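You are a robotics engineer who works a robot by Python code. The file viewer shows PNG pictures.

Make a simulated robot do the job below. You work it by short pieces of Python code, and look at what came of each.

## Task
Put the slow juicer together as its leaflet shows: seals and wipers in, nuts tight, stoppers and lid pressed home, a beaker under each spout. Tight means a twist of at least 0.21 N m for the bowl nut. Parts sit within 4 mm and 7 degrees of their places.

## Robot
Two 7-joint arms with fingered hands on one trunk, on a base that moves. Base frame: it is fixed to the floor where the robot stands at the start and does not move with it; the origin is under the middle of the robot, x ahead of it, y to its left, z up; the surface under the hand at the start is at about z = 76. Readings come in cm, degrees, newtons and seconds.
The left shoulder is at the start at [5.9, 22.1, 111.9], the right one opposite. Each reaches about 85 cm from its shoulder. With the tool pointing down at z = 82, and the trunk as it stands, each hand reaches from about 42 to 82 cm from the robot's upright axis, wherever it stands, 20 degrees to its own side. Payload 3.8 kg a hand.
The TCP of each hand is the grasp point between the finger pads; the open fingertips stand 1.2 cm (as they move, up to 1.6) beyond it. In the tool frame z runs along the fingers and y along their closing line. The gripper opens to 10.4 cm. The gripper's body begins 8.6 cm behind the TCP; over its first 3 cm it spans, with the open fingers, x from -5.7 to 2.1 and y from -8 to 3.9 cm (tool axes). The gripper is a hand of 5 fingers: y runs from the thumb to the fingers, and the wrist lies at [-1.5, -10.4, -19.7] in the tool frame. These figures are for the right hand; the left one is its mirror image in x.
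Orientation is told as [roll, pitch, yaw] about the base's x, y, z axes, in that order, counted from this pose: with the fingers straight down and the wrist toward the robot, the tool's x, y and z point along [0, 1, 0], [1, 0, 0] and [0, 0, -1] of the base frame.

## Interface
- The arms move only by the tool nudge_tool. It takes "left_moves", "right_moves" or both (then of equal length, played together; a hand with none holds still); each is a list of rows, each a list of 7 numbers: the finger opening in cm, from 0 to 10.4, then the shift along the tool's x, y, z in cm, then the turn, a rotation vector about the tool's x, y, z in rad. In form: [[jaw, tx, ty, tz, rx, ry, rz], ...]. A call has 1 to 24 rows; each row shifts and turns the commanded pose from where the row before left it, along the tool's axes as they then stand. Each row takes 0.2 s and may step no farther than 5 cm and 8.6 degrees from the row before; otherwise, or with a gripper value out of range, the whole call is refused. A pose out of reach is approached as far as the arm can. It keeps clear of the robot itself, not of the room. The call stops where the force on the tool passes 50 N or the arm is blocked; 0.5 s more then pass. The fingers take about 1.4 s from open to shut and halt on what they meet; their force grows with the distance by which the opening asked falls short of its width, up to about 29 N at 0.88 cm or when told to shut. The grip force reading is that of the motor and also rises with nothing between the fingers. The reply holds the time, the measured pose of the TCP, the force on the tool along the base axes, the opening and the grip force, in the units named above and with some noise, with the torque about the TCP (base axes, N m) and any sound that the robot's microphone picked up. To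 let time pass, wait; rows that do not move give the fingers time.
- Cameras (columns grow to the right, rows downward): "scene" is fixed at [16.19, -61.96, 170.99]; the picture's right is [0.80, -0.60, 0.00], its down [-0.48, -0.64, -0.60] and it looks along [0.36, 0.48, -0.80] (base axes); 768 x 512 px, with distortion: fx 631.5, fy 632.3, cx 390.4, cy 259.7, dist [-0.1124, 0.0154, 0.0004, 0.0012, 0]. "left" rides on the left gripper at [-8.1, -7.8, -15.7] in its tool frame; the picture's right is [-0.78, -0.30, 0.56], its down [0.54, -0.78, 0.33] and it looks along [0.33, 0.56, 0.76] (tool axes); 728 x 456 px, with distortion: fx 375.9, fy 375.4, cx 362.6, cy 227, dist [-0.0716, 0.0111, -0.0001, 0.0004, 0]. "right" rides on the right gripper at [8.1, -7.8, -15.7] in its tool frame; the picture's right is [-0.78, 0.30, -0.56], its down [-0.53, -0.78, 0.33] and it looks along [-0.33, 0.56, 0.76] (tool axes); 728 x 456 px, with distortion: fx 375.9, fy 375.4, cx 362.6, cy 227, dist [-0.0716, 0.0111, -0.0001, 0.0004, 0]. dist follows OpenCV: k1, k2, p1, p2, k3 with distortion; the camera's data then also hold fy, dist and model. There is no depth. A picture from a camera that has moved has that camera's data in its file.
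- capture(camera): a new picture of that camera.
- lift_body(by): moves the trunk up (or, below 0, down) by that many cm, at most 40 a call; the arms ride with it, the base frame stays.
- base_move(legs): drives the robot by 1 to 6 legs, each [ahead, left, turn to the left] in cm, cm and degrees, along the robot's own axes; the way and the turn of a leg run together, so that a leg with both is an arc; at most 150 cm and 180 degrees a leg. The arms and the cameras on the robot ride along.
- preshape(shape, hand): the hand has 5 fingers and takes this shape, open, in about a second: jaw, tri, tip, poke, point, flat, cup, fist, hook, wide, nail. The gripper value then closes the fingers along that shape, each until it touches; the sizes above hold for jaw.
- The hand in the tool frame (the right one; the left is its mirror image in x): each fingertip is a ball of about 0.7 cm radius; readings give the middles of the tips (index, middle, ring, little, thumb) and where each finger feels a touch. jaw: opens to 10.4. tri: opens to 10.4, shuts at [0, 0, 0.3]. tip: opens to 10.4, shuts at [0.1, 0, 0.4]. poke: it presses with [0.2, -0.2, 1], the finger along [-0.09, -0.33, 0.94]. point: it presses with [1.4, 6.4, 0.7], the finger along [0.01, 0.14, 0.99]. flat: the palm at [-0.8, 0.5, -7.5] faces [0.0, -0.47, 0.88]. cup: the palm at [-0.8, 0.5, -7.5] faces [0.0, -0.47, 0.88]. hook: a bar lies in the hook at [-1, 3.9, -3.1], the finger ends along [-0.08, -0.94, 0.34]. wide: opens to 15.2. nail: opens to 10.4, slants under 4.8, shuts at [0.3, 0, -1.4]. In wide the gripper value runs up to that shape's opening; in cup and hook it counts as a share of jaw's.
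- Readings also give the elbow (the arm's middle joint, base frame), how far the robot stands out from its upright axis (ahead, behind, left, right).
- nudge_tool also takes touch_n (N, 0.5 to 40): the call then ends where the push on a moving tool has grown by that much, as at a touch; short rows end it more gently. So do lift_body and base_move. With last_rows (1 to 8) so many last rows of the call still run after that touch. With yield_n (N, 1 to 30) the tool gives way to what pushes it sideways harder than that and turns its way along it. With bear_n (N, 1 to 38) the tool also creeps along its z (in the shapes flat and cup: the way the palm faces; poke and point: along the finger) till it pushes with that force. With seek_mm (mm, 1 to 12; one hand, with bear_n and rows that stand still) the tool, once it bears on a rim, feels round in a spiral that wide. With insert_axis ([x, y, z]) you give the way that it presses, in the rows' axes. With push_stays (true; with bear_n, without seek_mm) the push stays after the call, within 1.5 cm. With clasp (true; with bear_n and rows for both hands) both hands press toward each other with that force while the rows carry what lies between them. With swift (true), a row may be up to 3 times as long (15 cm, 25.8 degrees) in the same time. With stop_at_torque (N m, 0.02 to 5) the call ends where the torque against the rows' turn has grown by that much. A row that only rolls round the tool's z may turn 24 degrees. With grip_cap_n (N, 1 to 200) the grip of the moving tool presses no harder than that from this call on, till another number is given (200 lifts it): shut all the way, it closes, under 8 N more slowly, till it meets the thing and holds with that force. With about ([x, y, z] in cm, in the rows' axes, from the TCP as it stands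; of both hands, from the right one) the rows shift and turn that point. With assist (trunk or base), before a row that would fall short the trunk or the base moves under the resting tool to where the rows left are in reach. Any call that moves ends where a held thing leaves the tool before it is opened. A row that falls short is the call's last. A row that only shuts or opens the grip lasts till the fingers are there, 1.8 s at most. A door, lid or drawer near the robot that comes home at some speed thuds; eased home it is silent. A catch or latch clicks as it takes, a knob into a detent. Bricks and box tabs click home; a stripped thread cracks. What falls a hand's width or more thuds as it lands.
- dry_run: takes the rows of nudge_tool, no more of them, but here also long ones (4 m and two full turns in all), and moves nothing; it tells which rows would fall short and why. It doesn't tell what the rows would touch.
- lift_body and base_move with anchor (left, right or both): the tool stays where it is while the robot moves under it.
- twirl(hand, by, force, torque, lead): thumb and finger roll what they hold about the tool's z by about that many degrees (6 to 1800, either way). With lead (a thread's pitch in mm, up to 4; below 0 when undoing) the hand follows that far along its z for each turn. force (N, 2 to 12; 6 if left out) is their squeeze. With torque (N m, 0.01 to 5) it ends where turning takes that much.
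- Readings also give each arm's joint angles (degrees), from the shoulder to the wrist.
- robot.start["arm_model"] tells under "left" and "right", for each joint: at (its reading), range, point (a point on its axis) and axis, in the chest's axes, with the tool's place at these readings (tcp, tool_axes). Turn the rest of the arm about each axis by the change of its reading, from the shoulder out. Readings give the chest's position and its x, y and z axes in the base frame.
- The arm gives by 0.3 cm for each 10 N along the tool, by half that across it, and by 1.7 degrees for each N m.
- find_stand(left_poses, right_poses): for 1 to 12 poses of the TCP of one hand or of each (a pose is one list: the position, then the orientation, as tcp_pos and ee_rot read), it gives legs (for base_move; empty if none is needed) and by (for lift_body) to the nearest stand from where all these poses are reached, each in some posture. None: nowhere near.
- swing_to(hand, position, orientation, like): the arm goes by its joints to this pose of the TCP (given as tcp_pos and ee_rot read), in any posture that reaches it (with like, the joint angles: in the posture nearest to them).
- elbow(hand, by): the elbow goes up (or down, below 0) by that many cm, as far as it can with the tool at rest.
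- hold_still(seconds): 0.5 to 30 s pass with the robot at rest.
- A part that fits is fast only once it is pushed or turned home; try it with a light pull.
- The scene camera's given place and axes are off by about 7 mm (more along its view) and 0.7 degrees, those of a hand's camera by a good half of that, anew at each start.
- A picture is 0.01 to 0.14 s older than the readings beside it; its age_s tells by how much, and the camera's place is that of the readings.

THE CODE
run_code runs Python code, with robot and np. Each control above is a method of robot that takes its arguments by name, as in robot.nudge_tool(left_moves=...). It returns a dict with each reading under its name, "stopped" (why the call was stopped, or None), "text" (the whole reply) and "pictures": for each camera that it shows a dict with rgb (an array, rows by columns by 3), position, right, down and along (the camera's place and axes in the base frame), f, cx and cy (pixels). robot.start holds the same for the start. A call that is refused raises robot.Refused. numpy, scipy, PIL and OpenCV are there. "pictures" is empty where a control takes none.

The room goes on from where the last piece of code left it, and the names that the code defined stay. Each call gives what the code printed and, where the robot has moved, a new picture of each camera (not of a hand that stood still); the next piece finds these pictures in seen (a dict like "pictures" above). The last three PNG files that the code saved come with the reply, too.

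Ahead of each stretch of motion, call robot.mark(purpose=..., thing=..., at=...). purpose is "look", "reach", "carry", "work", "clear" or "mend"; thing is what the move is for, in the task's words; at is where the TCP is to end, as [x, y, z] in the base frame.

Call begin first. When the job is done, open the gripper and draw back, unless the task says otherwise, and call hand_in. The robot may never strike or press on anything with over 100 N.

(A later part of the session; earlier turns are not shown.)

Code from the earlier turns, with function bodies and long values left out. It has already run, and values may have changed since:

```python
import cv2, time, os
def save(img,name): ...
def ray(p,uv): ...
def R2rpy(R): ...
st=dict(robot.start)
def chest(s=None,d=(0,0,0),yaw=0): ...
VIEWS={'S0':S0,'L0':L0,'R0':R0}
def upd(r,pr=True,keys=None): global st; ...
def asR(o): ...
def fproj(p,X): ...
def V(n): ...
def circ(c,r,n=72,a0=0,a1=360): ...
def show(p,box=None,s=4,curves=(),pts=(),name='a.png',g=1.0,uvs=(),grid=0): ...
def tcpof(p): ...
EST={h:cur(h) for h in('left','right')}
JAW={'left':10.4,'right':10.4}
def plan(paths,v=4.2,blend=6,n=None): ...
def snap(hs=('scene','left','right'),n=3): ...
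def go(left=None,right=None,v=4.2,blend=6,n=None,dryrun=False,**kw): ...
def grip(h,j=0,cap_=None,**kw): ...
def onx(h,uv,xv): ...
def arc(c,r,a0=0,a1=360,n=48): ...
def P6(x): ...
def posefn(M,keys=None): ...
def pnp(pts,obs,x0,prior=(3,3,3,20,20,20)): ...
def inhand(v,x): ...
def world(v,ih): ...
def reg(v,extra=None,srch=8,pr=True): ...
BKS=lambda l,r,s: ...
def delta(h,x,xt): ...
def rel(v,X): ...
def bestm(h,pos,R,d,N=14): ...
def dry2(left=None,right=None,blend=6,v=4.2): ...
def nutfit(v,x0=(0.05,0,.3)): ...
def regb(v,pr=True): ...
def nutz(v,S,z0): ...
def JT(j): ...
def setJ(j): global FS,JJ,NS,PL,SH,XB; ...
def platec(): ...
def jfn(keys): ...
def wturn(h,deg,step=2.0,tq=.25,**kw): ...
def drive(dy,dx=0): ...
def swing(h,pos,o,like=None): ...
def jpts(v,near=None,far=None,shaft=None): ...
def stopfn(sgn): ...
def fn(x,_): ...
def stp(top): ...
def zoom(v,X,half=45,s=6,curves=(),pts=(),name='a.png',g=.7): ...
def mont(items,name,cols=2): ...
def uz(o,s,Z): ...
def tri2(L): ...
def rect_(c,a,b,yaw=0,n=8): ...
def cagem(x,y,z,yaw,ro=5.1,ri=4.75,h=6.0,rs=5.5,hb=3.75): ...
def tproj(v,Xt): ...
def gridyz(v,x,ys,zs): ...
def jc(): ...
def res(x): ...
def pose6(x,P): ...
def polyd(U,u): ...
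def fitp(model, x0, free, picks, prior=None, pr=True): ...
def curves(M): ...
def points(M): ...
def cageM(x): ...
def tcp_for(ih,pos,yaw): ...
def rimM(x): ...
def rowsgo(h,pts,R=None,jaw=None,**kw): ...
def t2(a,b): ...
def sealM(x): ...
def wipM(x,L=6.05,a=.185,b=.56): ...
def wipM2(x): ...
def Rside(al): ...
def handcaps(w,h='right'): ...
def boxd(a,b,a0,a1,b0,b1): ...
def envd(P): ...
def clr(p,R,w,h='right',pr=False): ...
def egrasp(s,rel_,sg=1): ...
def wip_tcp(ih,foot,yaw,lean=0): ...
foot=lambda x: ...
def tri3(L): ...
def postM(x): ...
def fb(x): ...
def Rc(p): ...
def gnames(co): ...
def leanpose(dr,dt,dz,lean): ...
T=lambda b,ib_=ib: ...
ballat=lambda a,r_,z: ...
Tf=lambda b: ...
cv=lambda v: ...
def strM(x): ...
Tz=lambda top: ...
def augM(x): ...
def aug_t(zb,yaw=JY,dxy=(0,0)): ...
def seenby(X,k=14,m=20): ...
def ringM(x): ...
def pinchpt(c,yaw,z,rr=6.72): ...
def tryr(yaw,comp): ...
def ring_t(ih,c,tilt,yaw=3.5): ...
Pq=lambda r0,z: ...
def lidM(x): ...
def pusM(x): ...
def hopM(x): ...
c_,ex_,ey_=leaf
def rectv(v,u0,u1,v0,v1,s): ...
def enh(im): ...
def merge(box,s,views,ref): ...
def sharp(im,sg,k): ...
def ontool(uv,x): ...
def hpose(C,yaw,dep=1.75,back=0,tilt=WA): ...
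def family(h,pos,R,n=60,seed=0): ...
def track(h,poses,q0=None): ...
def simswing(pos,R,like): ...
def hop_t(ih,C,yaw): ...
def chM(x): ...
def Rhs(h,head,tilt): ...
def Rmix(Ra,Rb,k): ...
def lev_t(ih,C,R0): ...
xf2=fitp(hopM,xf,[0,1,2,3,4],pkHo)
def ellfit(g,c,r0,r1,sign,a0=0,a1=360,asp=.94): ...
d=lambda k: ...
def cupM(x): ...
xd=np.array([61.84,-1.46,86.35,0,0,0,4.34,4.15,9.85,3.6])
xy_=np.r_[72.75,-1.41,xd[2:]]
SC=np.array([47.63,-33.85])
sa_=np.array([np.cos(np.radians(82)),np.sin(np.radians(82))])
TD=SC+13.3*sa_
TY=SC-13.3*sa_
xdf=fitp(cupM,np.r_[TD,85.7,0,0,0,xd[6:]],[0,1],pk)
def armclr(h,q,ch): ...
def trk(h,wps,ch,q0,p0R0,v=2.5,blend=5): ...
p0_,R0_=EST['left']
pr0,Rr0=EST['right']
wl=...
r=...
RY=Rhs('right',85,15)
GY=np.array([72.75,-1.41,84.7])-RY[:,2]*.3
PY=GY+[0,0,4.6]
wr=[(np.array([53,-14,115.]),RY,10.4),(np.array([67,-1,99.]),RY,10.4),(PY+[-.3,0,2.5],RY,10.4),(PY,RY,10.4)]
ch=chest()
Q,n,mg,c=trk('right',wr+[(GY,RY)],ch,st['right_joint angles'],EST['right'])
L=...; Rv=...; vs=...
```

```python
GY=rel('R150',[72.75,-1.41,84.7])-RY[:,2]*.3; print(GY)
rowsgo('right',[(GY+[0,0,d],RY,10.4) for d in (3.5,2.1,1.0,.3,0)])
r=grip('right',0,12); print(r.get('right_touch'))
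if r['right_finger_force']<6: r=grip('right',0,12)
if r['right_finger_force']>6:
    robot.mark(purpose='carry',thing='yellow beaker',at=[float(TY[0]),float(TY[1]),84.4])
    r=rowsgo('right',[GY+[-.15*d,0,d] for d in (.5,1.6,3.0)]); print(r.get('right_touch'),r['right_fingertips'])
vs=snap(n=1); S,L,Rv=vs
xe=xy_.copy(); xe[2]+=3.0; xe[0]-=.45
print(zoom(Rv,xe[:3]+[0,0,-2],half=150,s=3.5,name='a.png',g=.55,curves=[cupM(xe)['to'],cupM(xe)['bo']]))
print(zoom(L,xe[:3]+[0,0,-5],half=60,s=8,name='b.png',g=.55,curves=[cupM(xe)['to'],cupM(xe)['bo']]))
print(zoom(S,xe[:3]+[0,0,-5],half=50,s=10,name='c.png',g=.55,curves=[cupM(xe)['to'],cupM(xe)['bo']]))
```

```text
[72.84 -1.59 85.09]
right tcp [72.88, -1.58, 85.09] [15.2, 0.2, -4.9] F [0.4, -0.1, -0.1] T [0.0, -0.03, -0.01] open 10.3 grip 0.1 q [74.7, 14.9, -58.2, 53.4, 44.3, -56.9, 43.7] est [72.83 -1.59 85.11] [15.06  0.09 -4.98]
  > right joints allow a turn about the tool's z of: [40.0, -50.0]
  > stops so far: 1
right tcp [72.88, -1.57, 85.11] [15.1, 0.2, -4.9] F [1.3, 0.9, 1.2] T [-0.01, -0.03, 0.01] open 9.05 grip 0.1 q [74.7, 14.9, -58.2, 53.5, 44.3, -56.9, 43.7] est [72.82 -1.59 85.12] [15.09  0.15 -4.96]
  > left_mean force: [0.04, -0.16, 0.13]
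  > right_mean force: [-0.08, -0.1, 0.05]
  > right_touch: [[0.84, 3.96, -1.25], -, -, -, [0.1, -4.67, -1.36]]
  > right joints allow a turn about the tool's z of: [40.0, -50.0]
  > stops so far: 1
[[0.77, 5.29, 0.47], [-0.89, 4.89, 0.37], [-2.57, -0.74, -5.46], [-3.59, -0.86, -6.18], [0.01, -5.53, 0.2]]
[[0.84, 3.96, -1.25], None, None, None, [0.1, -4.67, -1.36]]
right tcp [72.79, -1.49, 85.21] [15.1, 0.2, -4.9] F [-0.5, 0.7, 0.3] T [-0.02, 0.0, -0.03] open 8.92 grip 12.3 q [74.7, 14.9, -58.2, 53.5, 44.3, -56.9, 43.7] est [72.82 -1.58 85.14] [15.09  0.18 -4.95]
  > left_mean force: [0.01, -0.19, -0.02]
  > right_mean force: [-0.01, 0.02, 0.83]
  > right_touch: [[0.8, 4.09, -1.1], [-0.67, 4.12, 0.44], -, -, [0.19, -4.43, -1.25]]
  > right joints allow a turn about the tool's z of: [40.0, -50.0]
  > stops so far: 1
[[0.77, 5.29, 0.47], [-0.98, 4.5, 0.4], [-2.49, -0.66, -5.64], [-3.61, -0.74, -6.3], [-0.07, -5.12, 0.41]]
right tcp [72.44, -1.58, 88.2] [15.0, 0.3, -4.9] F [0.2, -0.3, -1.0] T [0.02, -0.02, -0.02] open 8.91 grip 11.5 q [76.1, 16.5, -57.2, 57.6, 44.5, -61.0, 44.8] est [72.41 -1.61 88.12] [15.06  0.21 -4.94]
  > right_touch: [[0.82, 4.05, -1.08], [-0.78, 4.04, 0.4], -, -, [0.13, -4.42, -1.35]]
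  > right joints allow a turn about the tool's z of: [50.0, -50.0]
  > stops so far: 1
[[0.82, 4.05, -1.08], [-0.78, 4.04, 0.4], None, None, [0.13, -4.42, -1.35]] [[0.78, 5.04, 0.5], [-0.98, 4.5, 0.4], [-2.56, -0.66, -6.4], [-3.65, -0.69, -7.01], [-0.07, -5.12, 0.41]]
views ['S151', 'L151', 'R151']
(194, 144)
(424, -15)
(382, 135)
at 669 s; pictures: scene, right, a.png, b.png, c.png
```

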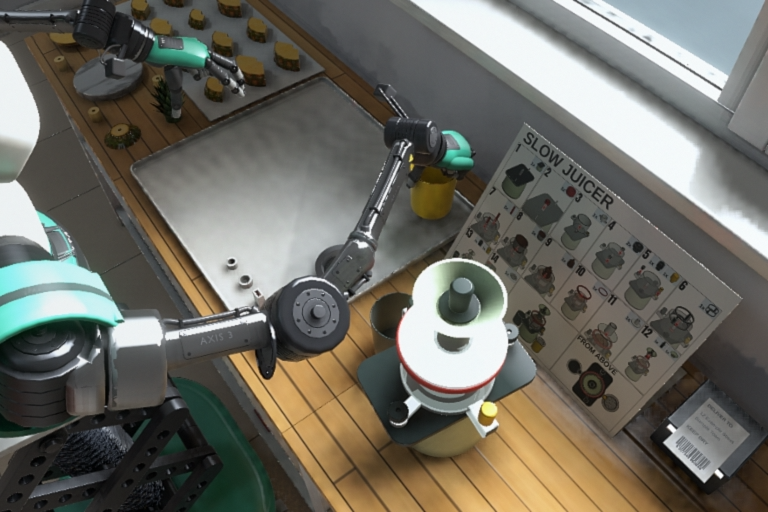

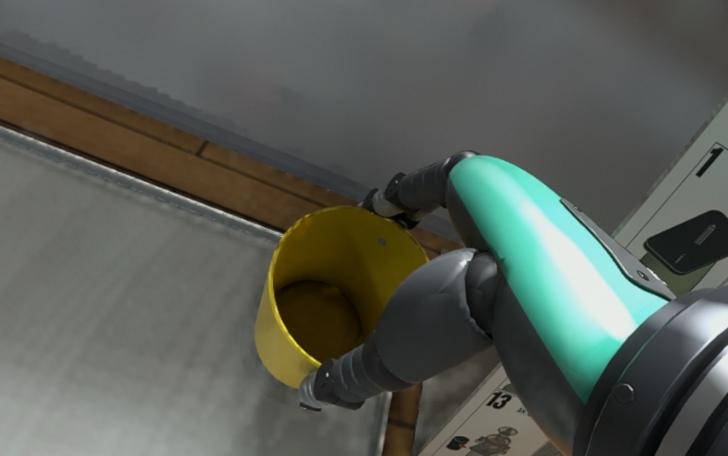

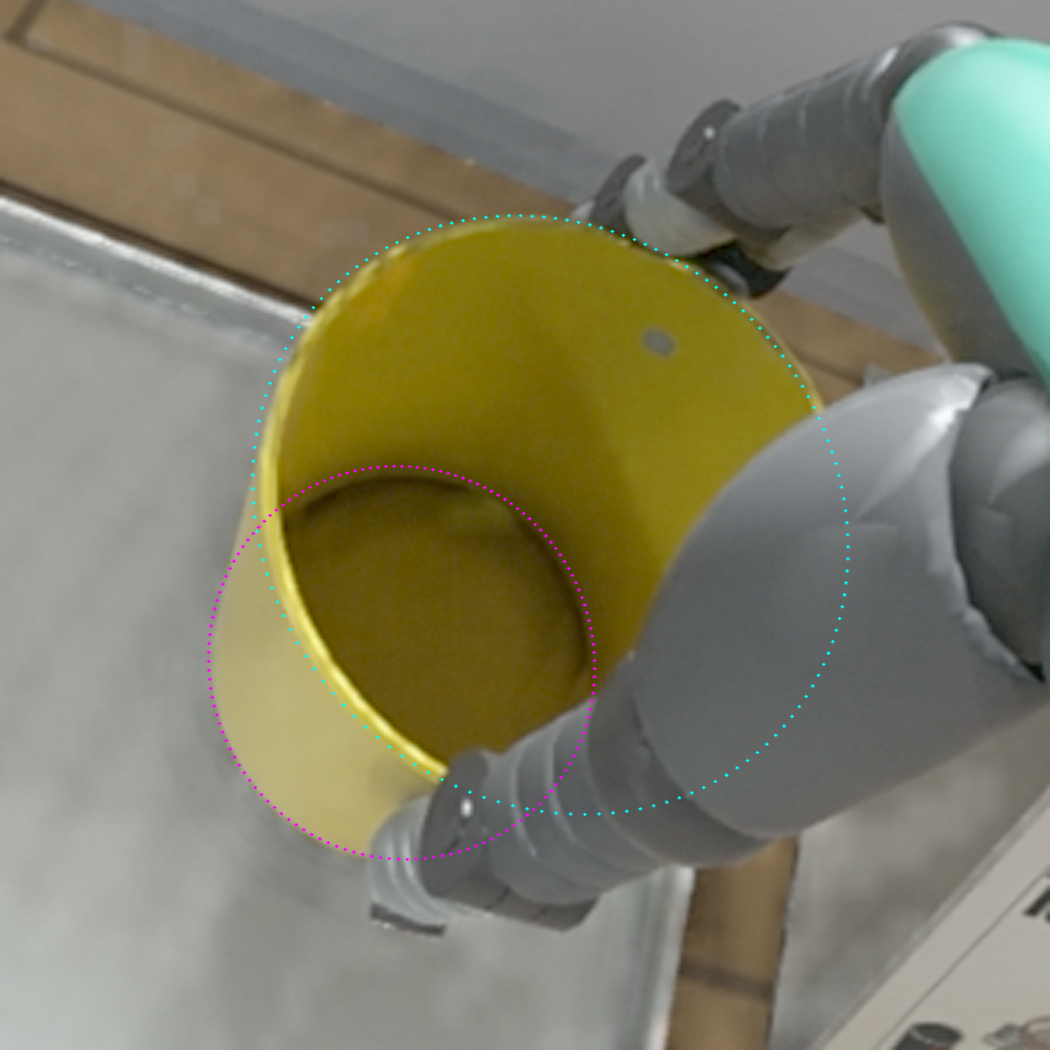

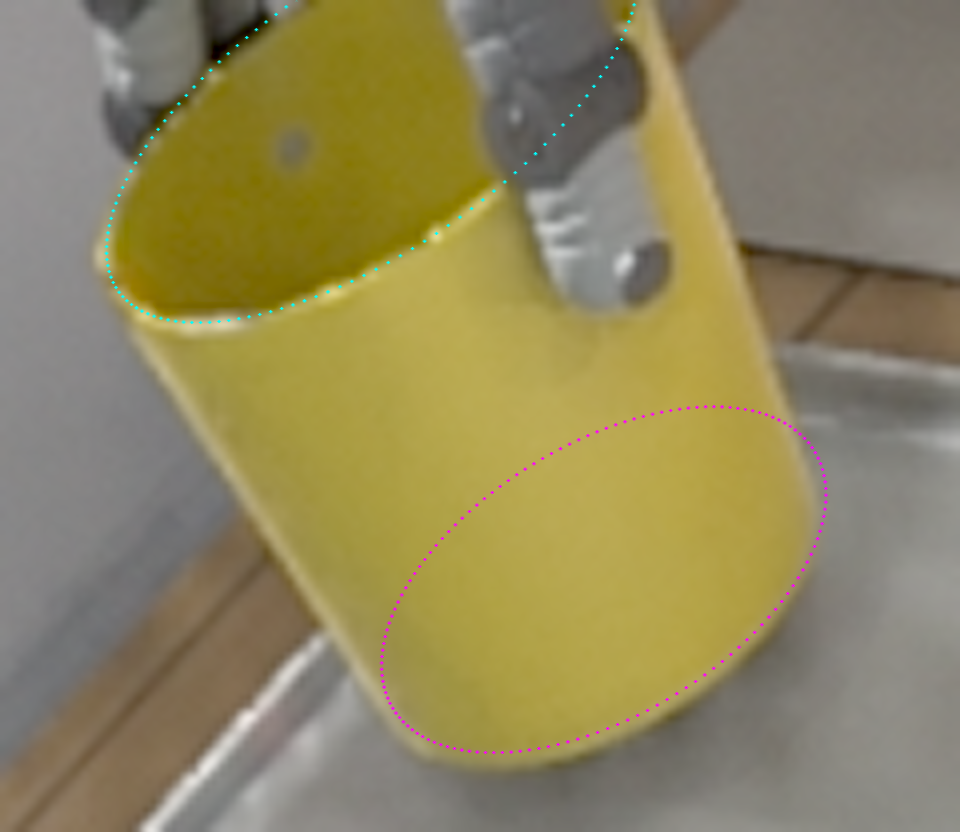

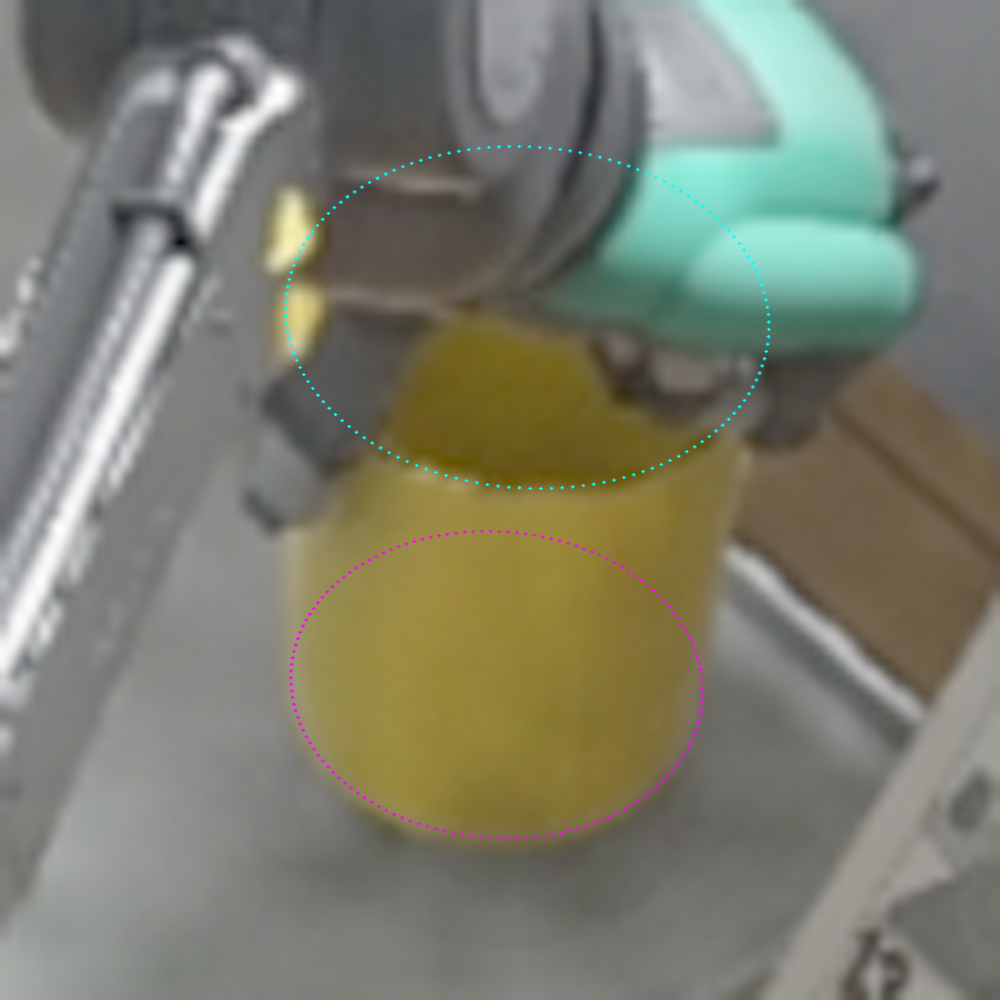

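```python
pk=[('R151',(194,144),3.5,dict(to=[(820,405),(770,325),(690,262),(570,220),(490,220),(400,252),(320,318),(275,400),(257,480),(272,580),(320,680),(380,742),(440,782)],bo=[(211,640),(222,730),(270,805),(350,855)])),
  ('S151',(382,135),10,dict(to=[(400,465),(470,490),(560,497),(650,482)],bo=[(290,700),(330,785),(410,835),(500,848),(600,828),(680,760)]))]
xb_=fitp(cupM,xe,[0,1,2,3,4],pk)
ihy=inhand('R151',xb_[:6])
GT,RT=lev_t(ihy,np.r_[TY,85.7],Rhs('right',85,17)); print(GT,R2rpy(RT))
def thingclr(h,wps,pts,v=2.,blend=5):
    best=(99,None)
    for p,R,j in plan({h:wps},v,blend)[h]:
        for X in p+pts@R.T:
            d=np.hypot(*(X[:2]-SC)); dd=min(np.hypot(max(d-rr,0),max(X[2]-zt,0)) for rr,zt in ((7.5,99.2),(5.6,108.7),(1.4,111)))
            dd=min(dd,np.hypot(max(np.hypot(*(X[:2]-TD))-4.4,0),max(X[2]-85.8,0)))
            if dd<best[0]: best=(round(dd,1),p.round(1))
    return best
cup=np.r_[circ([0,0,0],4.34,n=16),circ([0,0,-5],4.2,n=16),circ([0,0,-9.85],3.95,n=16)]@ihy[1].T+ihy[0]
RO=Rhs('right',85,22)
w2=[(np.array([66,-2,95.]),RY),(np.array([49,-15,117.]),RO),(np.array([42,-26,122.]),RO),(np.array([42,-43,122.]),RO),(np.array([43.5,-54,111.]),RT),(GT+[-1,-7,5],RT),(GT+[-.5,-3.5,1.5],RT),(GT+[0,0,.8],RT)]
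print(thingclr('right',w2[:-3],cup,blend=5))
Q,n,mg,c=trk('right',w2,chest(),st['right_joint angles'],EST['right']); print(Q[-1].round(0),n,mg.round(0),c)
dry2(right=w2,v=3.6,blend=5)
for p,R,j in plan({'right':w2},3.6,5)['right'][-12:]: print(p.round(1))
```

```text
fit [72.17 -1.54 89.5   0.44 -0.26  0.    4.34  4.15  9.85  3.95] rms 0.75 max 1.62
[ 46.02 -47.2   84.33] [14.57  0.46 -5.01]
(np.float64(2.6), array([ 42. , -32.6, 122. ]))
[ 49.  99. -62.  91. 121. -33. -13.] 0.01704946284247516 [ 89.  41.  84.  30.  36.  13. 114.] 2.967003743851021
35 ['every row is in reach']
[ 43.  -50.6 114.4]
[ 43.4 -52.6 111.7]
[ 43.6 -53.8 108.6]
[ 43.9 -54.1 105.3]
[ 44.1 -54.1 101.8]
[ 44.4 -54.1  98.3]
[ 44.6 -54.1  94.8]
[ 44.9 -54.2  91.3]
[ 45.2 -53.1  88.2]
[ 45.5 -50.5  86. ]
[ 45.9 -48.3  85.4]
[ 46.  -47.2  85.1]
at 669 s; pictures: scene
```

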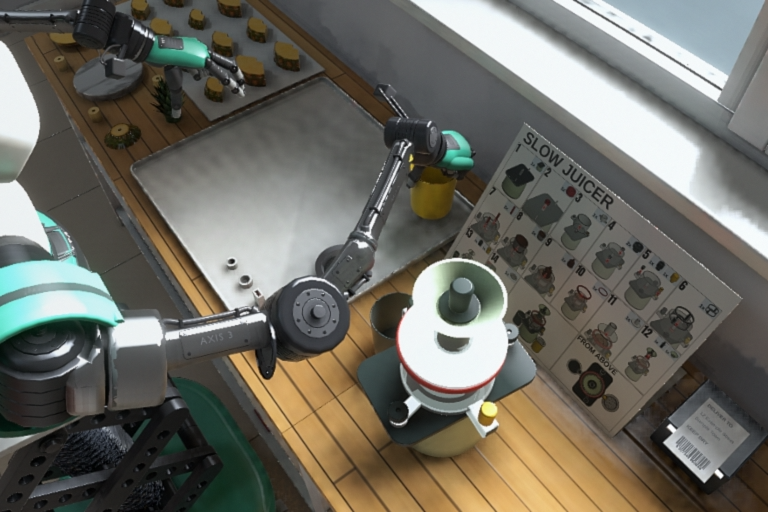

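```python
wa=[(np.array([66,-2,95.]),RY),(np.array([48,-15,117.]),RO),(np.array([41,-26,122.]),RO),(np.array([41,-43,122.]),RO),(np.array([43.5,-53,111.]),RT),(np.array([44.5,-53,99.]),RT)]
print(thingclr('right',wa,cup,blend=5),len(plan({'right':wa},4.7,5)['right']))
Q,n,mg,c=trk('right',wa,chest(),st['right_joint angles'],EST['right']); print(n,mg.round(0),c)
robot.mark(purpose='carry',thing='yellow beaker',at=[float(v) for v in GT])
r=go(right=wa,v=4.7,blend=5); print(r.get('right_touch'))
if r['stopped'] is None and r.get('right_touch') and np.linalg.norm(np.array(r['right_tcp_pos'])-wa[-1][0])<.6:
    r=go(right=[(GT+[-.8,-5.8,3.5],RT),(GT+[-.4,-3,1.2],RT),(GT+[0,0,.8],RT)],v=2.6,blend=2.5); print(r.get('right_touch'))
vs=snap(('scene','right'),n=2); S,Rv=vs
reg(Rv)
xe=np.r_[world(Rv,ihy),xd[6:]]; print(xe.round(2))
print(zoom(Rv,xe[:3]+[0,3,0],half=170,s=3,name='a.png',g=.7,curves=[cupM(xe)['to'],cupM(xe)['bo'],circ([46.34,-42.91,94.96],1.05)]))
print(zoom(S,xe[:3]+[0,0,-5],half=60,s=8,name='c.png',g=.7,curves=[cupM(xe)['to'],cupM(xe)['bo']]))
```

```text
(np.float64(3.0), array([ 41. , -32.9, 122. ])) 23
0.019487083111038066 [ 90.  41.  90.  29.  42.  13. 113.] 5.418261655408138
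right tcp [44.55, -53.12, 98.7] [14.8, 0.5, -4.8] F [-0.4, -0.1, -1.1] T [-0.02, 0.04, 0.0] open 8.9 grip 11.9 q [59.4, 103.0, -52.9, 82.2, 121.8, -57.1, -15.3] est [ 44.52 -53.04  98.9 ] [14.63  0.45 -4.96]
  > right_touch: [[0.68, 4.17, -0.86], [-0.81, 4.04, 0.41], -, -, [0.15, -4.33, -1.29]]
  > right joints allow a turn about the tool's z of: [100.0, -70.0]
  > stops so far: 1
[[0.68, 4.17, -0.86], [-0.81, 4.04, 0.41], None, None, [0.15, -4.33, -1.29]]
right tcp [45.88, -47.25, 85.11] [14.7, 0.2, -4.9] F [0.2, -1.0, 1.8] T [0.0, -0.02, -0.03] open 9.02 grip 12.4 q [52.3, 99.1, -65.0, 91.6, 120.3, -33.7, -13.1] est [ 46.  -47.2  85.1] [14.6   0.38 -4.98]
  > right_touch: [[0.72, 4.18, -0.81], [-0.87, 4.04, 0.42], -, -, [0.05, -4.29, -1.22]]
  > right joints allow a turn about the tool's z of: [170.0, -90.0]
  > stops so far: 1
[[0.72, 4.18, -0.81], [-0.87, 4.04, 0.42], None, None, [0.05, -4.29, -1.22]]
views ['S152', 'R152']
R152 n 1 med 0.09 [-0.01  0.12  0.04 -0.08 -0.    0.  ]
[ 45.69 -47.03  86.27  -0.    -0.17   0.02   4.34   4.15   9.85   3.95]
(131, 92)
(431, 411)
at 676 s; pictures: scene, right, a.png, c.png
```

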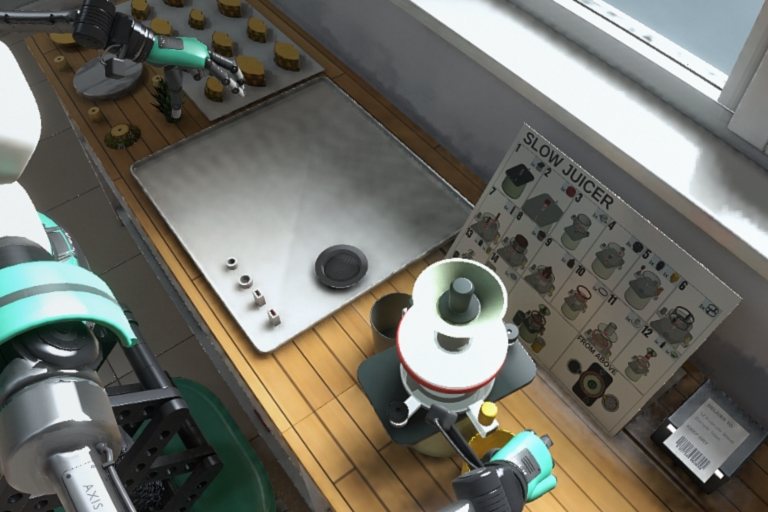

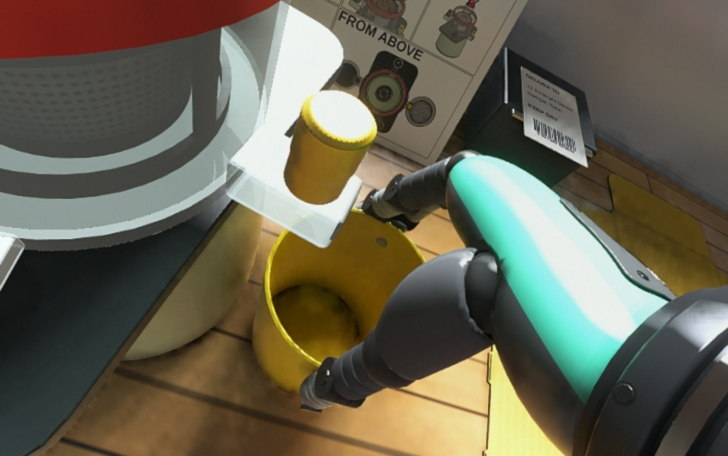

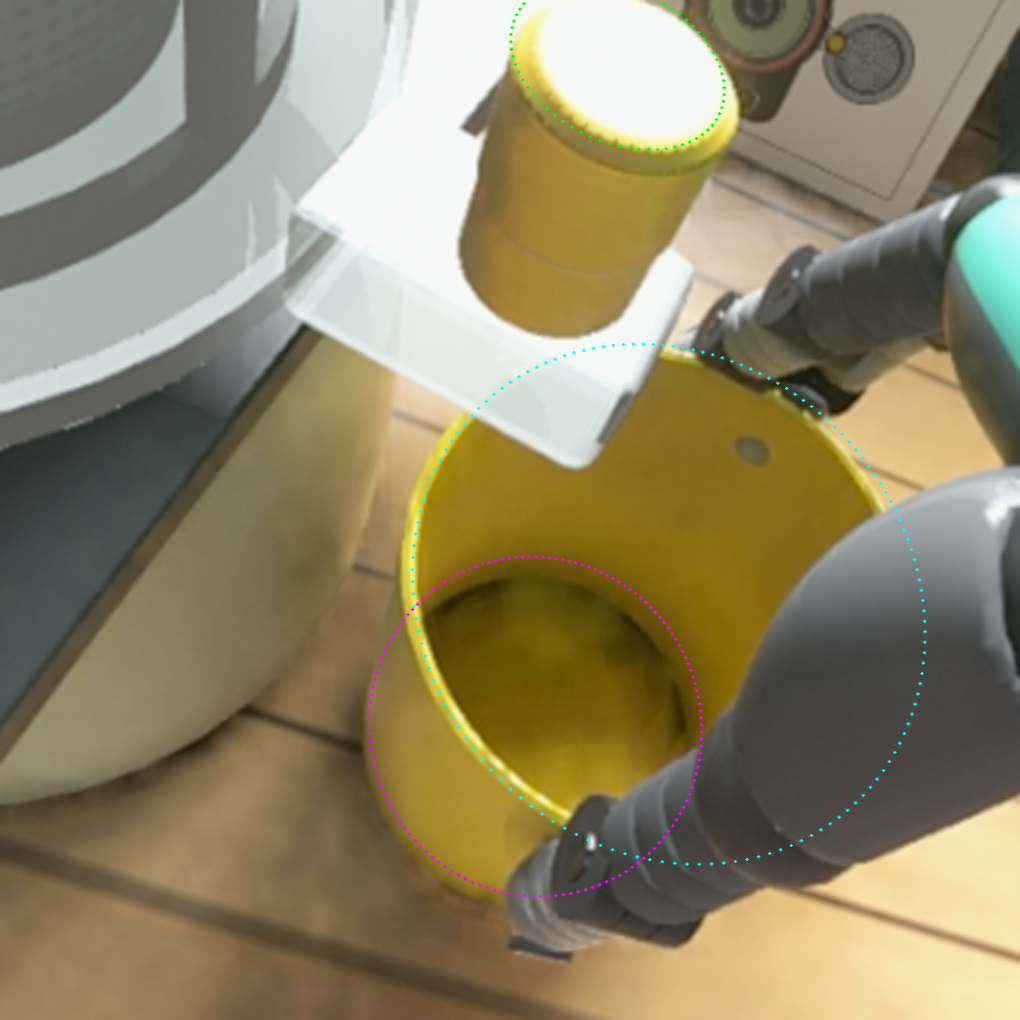

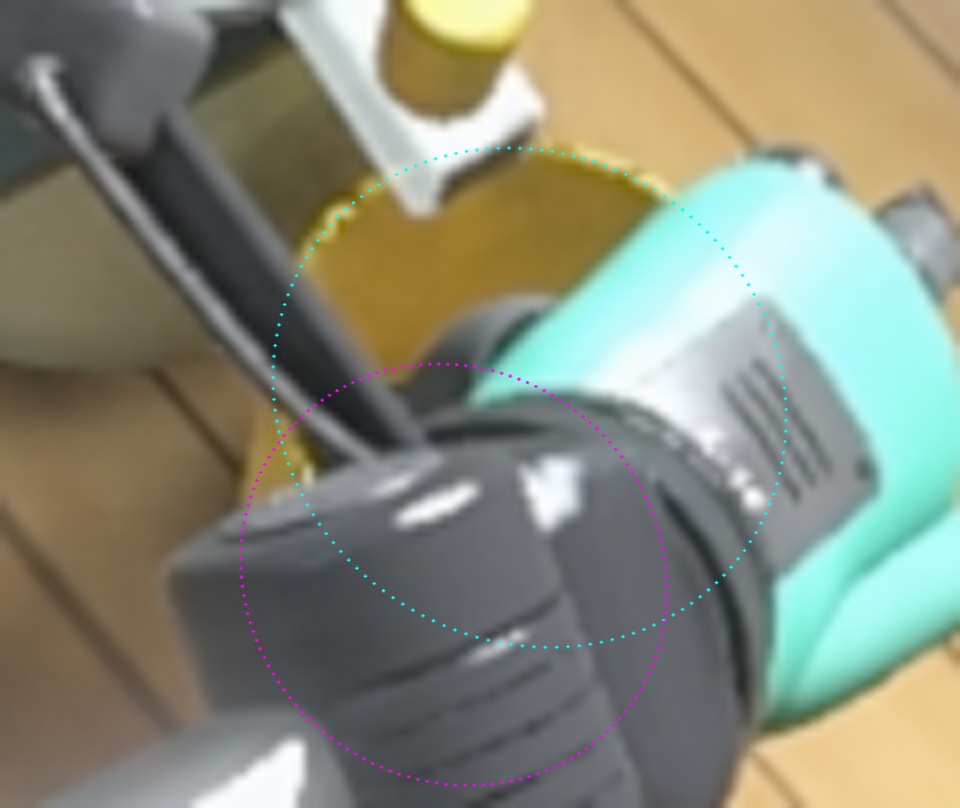

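```python
pk=[('R152',(131,92),3,dict(to=[(885,510),(850,450),(790,395),(700,355),(665,348),(460,418),(420,480),(402,560),(412,650),(450,730),(505,790),(560,825)],bo=[(365,710),(378,790),(420,860),(480,896)])),
  ('S152',(431,411),8,dict(to=[(300,255),(335,205),(380,178),(560,143),(620,160),(670,190)]))]
xb2=fitp(cupM,np.r_[xe[:5],0,xe[6:]],[0,1,2,3,4],pk,prior={3:(0,1),4:(0,1)})
print(cupM(xb2)['bo'].mean(0).round(2),TY)
def capM(x): return dict(t=circ(x[:3],x[3],n=145))
xs_=fitp(capM,[46.34,-42.91,94.96,.9],[0,1,3],[('R152',(131,92),3,dict(t=[(537,45),(560,95),(610,128),(670,140),(715,122),(728,85),(700,35),(650,2)]))])
print(tcpof(VIEWS['R152'])[0],EST['right'][0])
```

```text
fit [ 45.7  -46.86  86.24  -0.81   1.     0.     4.34   4.15   9.85   3.95] rms 0.57 max 1.28
[ 45.52 -47.    76.39] [ 45.78 -47.02]
fit [ 46.4  -43.04  94.96   0.93] rms 0.41 max 0.66
[ 45.94 -47.2   84.9 ] [ 46.  -47.2  85.1]
at 676 s; pictures: none, as the robot has not moved
```

```python
p0_,R0_=EST['right']; p1=p0_+[.2,-.12,0]
r=rowsgo('right',[p1+[0,0,-d] for d in (.1,.3,.5,.7,.9)],touch_n=2.2); print(p0_[2]-EST['right'][0][2])
p0_,R0_=EST['right']
robot.mark(purpose='clear',thing='yellow beaker',at=[float(v) for v in p0_+[0,-3,6]])
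r=rowsgo('right',[(p0_,R0_,10.4)]); print(r['right_fingertips'],r.get('right_touch'))
vs=snap(('scene','right'),n=2); S,Rv=vs
xe=np.r_[TY,85.7,0,0,0,xd[6:]]
print(zoom(Rv,xe[:3]+[0,3,0],half=170,s=3,name='a.png',g=.7,curves=[cupM(xe)['to'],cupM(xe)['bo'],circ([46.34,-42.91,94.96],.93)]))
print(seenby([50.77,-2.02,77.6],24))
```

```text
right tcp [46.23, -47.18, 85.14] [14.8, 0.2, -4.9] F [-0.2, 0.1, 1.0] T [0.0, -0.06, 0.03] open 9.01 grip 12.3 q [52.3, 98.7, -64.8, 91.1, 120.3, -33.9, -13.2] est [ 46.21 -47.22  85.05] [14.72  0.27 -4.89]
  > right_touch: [[0.7, 4.19, -0.7], [-0.74, 4.01, 0.51], -, -, [0.2, -4.27, -1.22]]
  > right joints allow a turn about the tool's z of: [170.0, -90.0]
  > stops so far: 1
  > stopped in row 3 (right hand): the force on the tool changed by as much as was asked; the commanded pose now lies on the row's line, as far along as the tool got
0.04902011181282262
right tcp [46.31, -47.13, 85.06] [14.7, 0.4, -4.8] F [0.5, 0.0, -0.4] T [0.01, 0.0, -0.01] open 10.35 grip 0.0 q [52.3, 98.5, -64.6, 91.1, 119.9, -34.1, -12.8] est [ 46.22 -47.21  85.05] [14.71  0.31 -4.87]
  > left_mean force: [-0.12, 0.1, 0.07]
  > right_mean force: [0.17, -0.07, 0.48]
  > right joints allow a turn about the tool's z of: [170.0, -90.0]
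  > stops so far: 1
[[0.94, 5.82, 0.36], [-0.89, 5.98, 0.4], [-2.46, -0.72, -5.59], [-3.64, -0.88, -6.3], [-0.03, -6.01, 0.17]] None
views ['S153', 'R153']
(125, 100)
[(22.7, 'L103', 686, 265, 74), (23.9, 'L102', 689, 269, 74), (27.9, 'L105', 520, 151, 57), (28.9, 'L104', 518, 157, 57), (31.0, 'L131', 323, 174, 40), (31.2, 'L132', 318, 174, 39), (31.2, 'L133', 318, 174, 39), (31.2, 'L134', 318, 174, 39), (31.2, 'L82', 371, 119, 40), (31.6, 'L119', 411, 21, 34), (32.3, 'L48', 273, 145, 32), (32.3, 'L49', 273, 145, 32), (32.4, 'L120', 419, 36, 36), (32.8, 'L65', 326, 159, 39), (33.1, 'L81', 380, 137, 43), (33.4, 'L148', 150, 403, 48), (33.4, 'R20', 446, 103, 28), (33.6, 'L18', 158, 363, 28), (33.6, 'L83', 393, 141, 45), (33.7, 'L147', 155, 405, 49), (33.8, 'R42', 416, 87, 30), (33.9, 'L64', 339, 173, 41), (33.9, 'R41', 414, 84, 30), (34.0, 'L17', 165, 364, 29)]
at 679 s; pictures: scene, right, a.png
```

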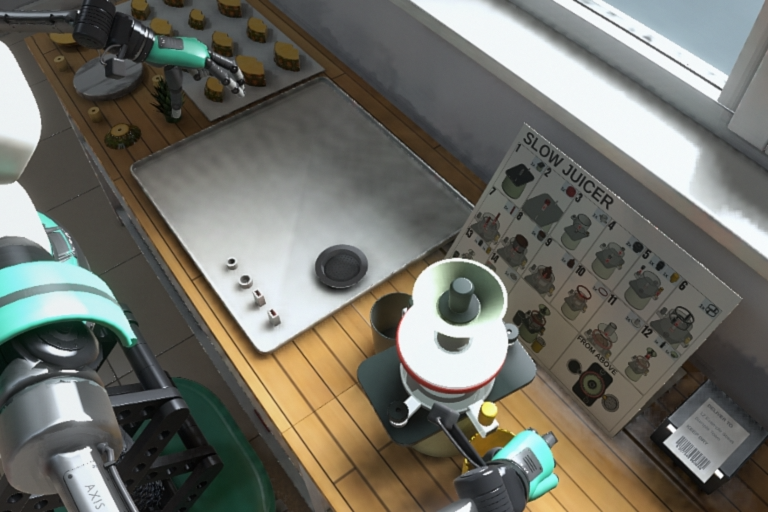

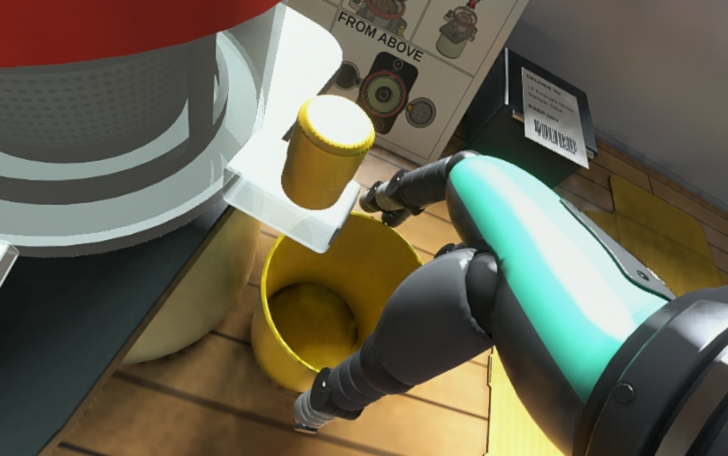

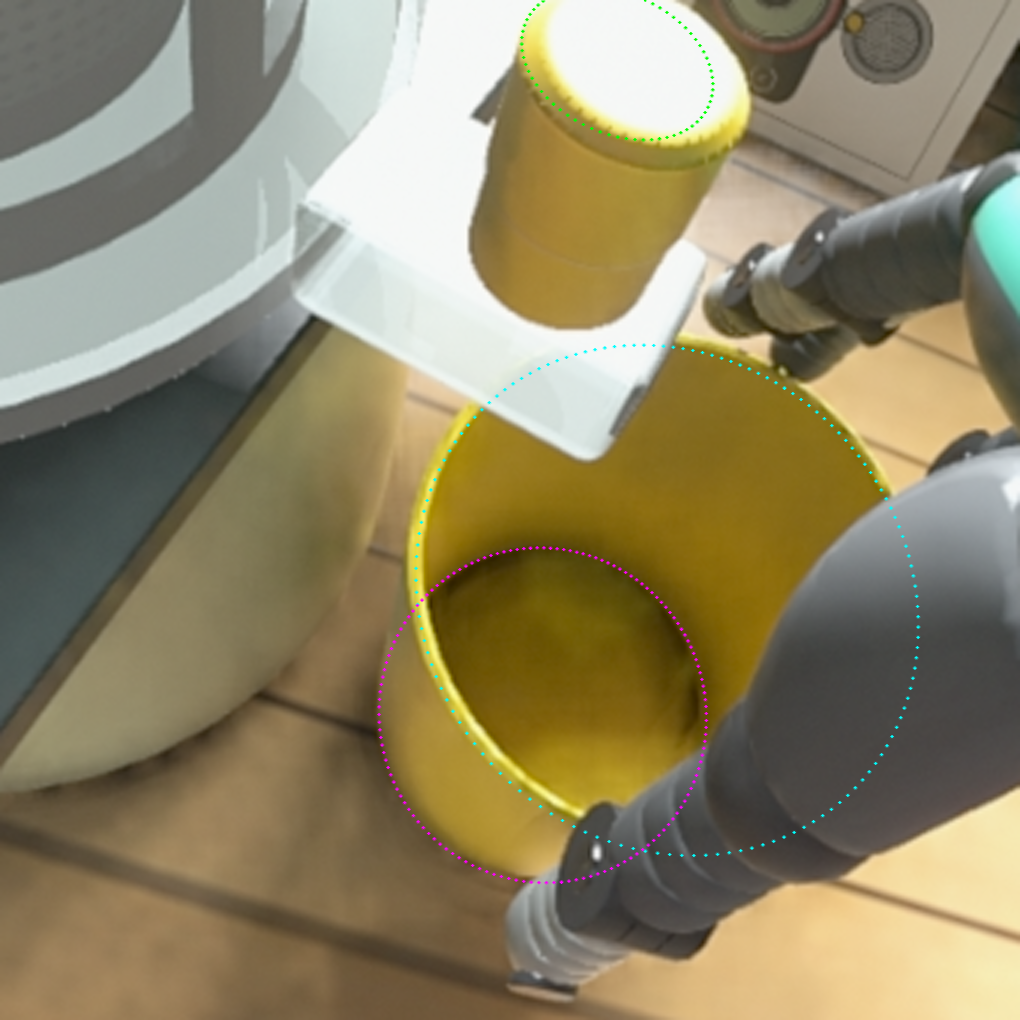

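```python
print(zoom('S153',[46,-45,88],half=50,s=10,name='a.png',g=1,curves=[cupM(np.r_[TY,86.1,0,0,0,xd[6:]])['to'],circ([46.34,-42.91,94.96],.93)]))
SV=np.array([50.77,-2.02,77.6])
ims=[]
for v in ('L105','L135','L136','L149'):
    q=V(v); u=fproj(q,SV[None])[0]; ims.append(show(q,box=(int(u[0]-75),int(u[1]-60),int(u[0]+75),int(u[1]+60)),s=4,name=None,g=.6)); print(v,int(u[0]-75),int(u[1]-60),ims[-1].shape)
ims=[cv2.copyMakeBorder(i,0,480-i.shape[0],0,600-i.shape[1],cv2.BORDER_CONSTANT) for i in ims]
save(np.vstack([np.hstack(ims[:2]),np.hstack(ims[2:])]),'b.png')
im2=rectv('R149',-17,8,9,19,50); save(enh(im2),'c.png')
```

```text
(440, 392)
L105 445 91 (480, 600, 3)
L135 350 171 (480, 600, 3)
L136 343 164 (480, 600, 3)
L149 581 60 (480, 588, 3)
at 679 s; pictures: a.png, b.png, c.png
```

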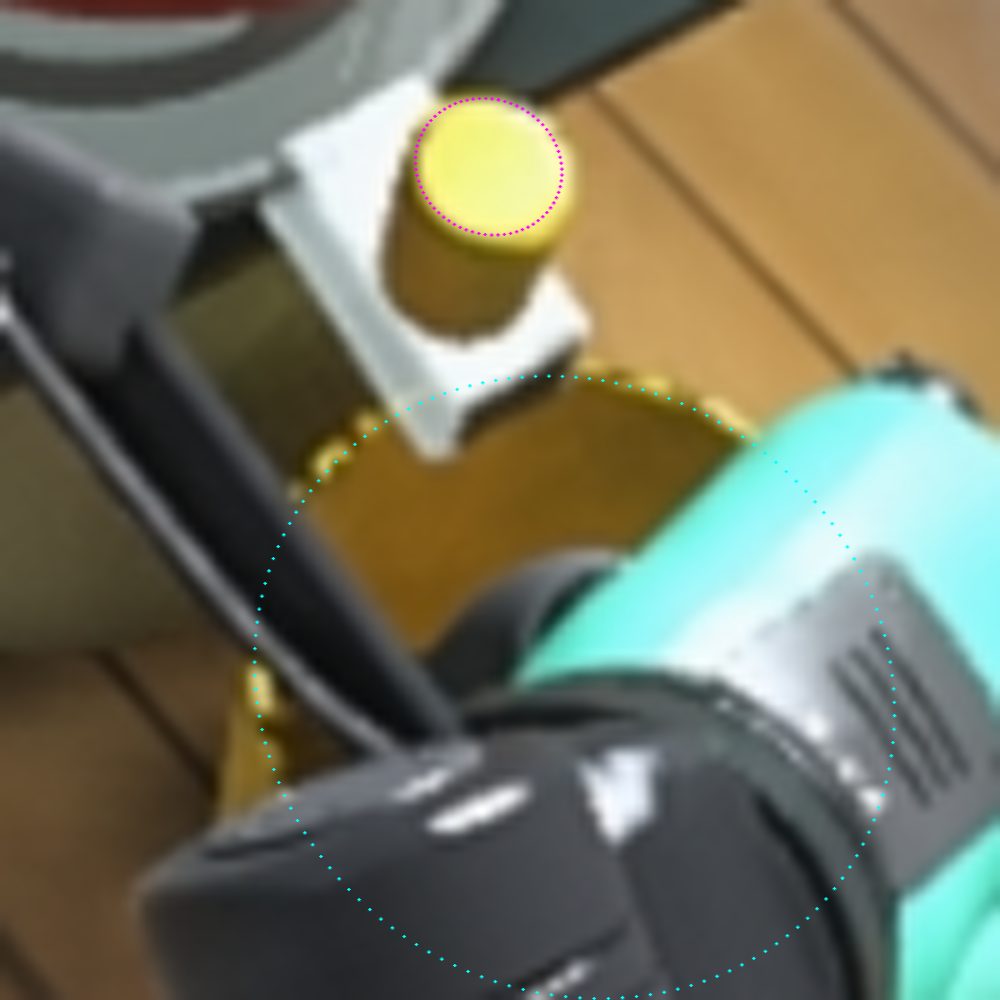

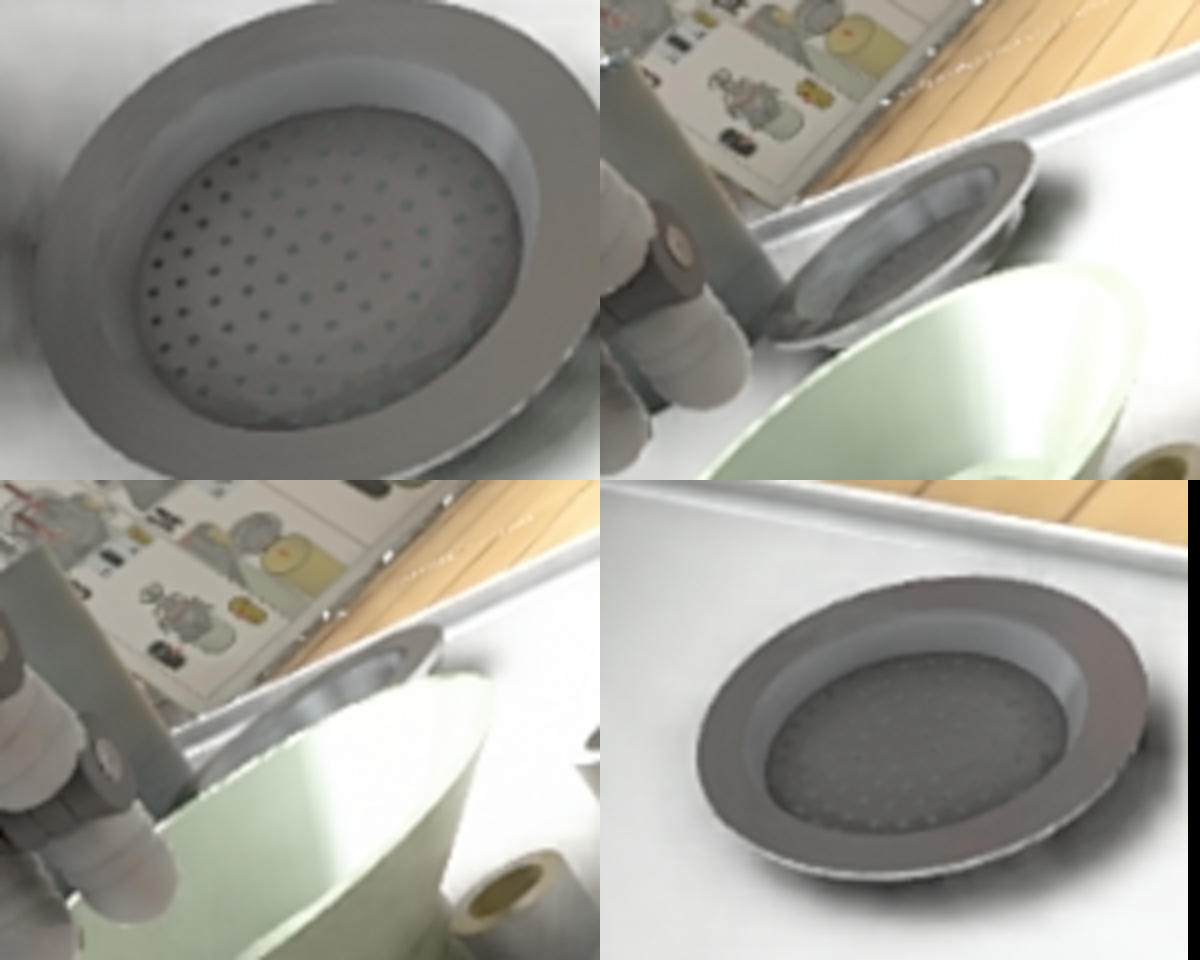

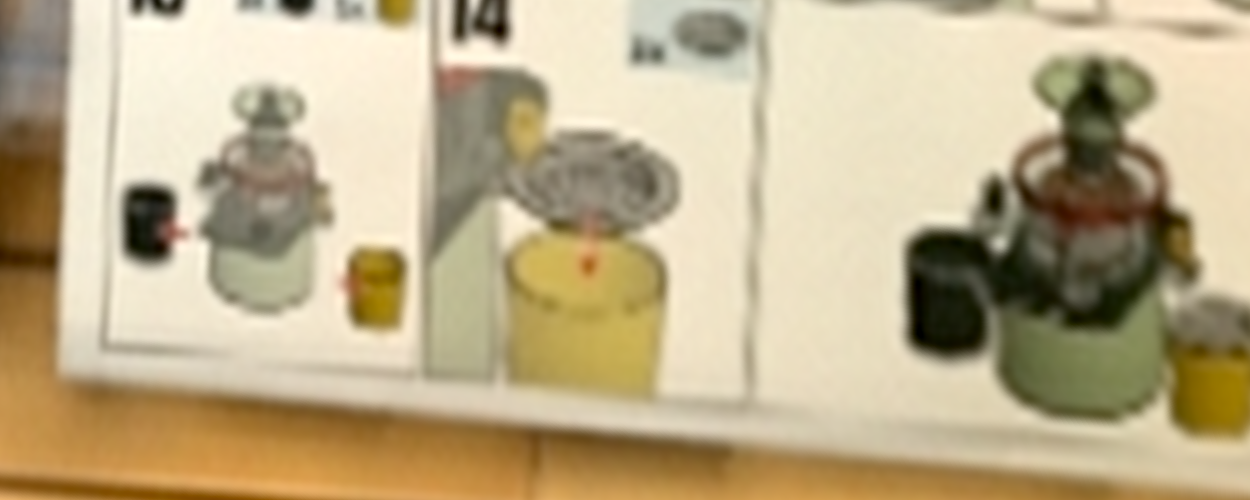

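```python
xy2=fitp(cupM,np.r_[TY,86.1,0,0,0,xd[6:]],[0,1,2],[('R153',(125,100),3,dict(to=[(892,492),(850,425),(780,368),(690,338),(470,408),(430,465),(408,560),(418,650),(460,730),(520,790),(580,820)],bo=[(380,710),(392,790),(440,855),(500,878)])),('S153',(440,392),10,dict(to=[(292,490),(315,455),(360,415),(590,360),(660,375),(750,425),(248,680)]))])
xs_=fitp(capM,[46.34,-42.91,94.96,.93],[0,1,2,3],[('R153',(125,100),3,dict(t=[(545,40),(570,90),(620,122),(680,134),(722,116),(738,80),(708,28)])),('S153',(440,392),10,dict(t=[(422,160),(450,215),(510,236),(558,205),(562,155),(520,108),(460,108)]))])
print('yellow beaker off',(xy2[:2]-TY).round(2),'from stopper',(xy2[:2]-xs_[:2]).round(2),'want',(-4.11*sa_).round(2))
def sivM(x):
    ro,ri,h,rb,t=x[6:11]; z=lambda k:np.array([0,0,k]); M=dict(to=circ(z(0),ro,n=145),tb=circ(z(-t),ro,n=145),ti=circ(z(0),ri,n=145),bi=circ(z(-h),rb,n=145))
    return {k:pose6(x,m) for k,m in M.items()}
pkS=[('L105',(445,91),4,dict(to=[(35,290),(70,180),(150,88),(260,22),(480,14),(560,62),(60,395),(130,460),(590,335),(500,425)],ti=[(350,57),(440,68),(510,125),(540,200),(490,335),(400,400),(290,430),(200,415)],bi=[(140,290),(175,195),(260,128),(370,106),(470,145),(520,230)])),
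 ('L149',(581,60),4,dict(to=[(97,280),(125,205),(210,138),(320,102),(420,98),(500,135),(547,215),(520,290),(420,362),(290,393),(180,378),(120,335)],tb=[(290,403),(400,380),(200,393)],ti=[(150,270),(200,180),(330,130),(440,150),(488,215),(430,300),(300,350),(200,340)],bi=[(168,285),(220,212),(330,172),(420,192),(466,245)])),
 ('L135',(350,171),4,dict(to=[(410,141),(340,155),(260,200),(190,275),(428,160),(400,215),(320,288),(230,334),(180,342)],tb=[(405,222),(325,296),(235,342)],ti=[(385,165),(320,182),(240,240),(198,305),(398,180),(340,250),(260,305)])),
 ('S142',(305,150),7,dict(to=[(70,820),(100,730),(180,675),(270,660),(380,700),(442,800),(400,905),(250,962),(130,920)],ti=[(250,693),(350,718),(397,800),(350,890),(250,922),(150,885),(113,810)]))]
xv=fitp(sivM,np.r_[SV,0,0,0,4.8,3.6,1.0,3.3,.2],[0,1,2,6,7,8,9,10],pkS)
def ontool2(v,uv,x):
    q=V(v); p,R=tcpof(VIEWS[v]); d=R.T@ray(q,np.array([uv],float))[0]; o=R.T@(np.array(q['position'])-p); return (o+(x-o[0])/d[0]*d).round(2)
print('open thumb pin',ontool2('L145',(401.1,393.4),-.85),'index',ontool2('L145',(351.1,195.4),-1.65),VIEWS['L145']['st']['left_fingertips'])
print('8.7 thumb pin',ontool2('L146',(224+615/3.5,147+828/3.5),-.85),'index',ontool2('L146',(224+455/3.5,147+183/3.5),-1.65),VIEWS['L146']['st']['left_fingertips'])
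```

```text
fit [ 45.68 -46.86  86.28   0.     0.     0.     4.34   4.15   9.85   3.95] rms 1.14 max 2.77
fit [ 46.24 -43.09  95.24   0.91] rms 0.5 max 1.46
yellow beaker off [-0.1   0.16] from stopper [-0.56 -3.77] want [-0.57 -4.07]
fit [50.72 -2.02 77.83  0.    0.    0.    4.76  3.57  1.07  3.2   0.36] rms 0.73 max 2.85
open thumb pin [-0.85 -5.3  -1.77] index [-1.65  5.   -1.31] [[-0.89, 5.81, 0.34], [0.84, 5.82, 0.27], [2.44, -0.73, -5.46], [3.74, -0.87, -6.05], [0.0, -6.01, 0.18]]
8.7 thumb pin [-0.85 -4.91 -1.61] index [-1.65  4.81 -1.13] [[-0.88, 5.16, 0.46], [0.94, 4.73, 0.44], [2.43, -0.72, -6.11], [3.58, -0.8, -6.71], [-0.01, -5.05, 0.39]]
at 679 s; pictures: none, as the robot has not moved
```

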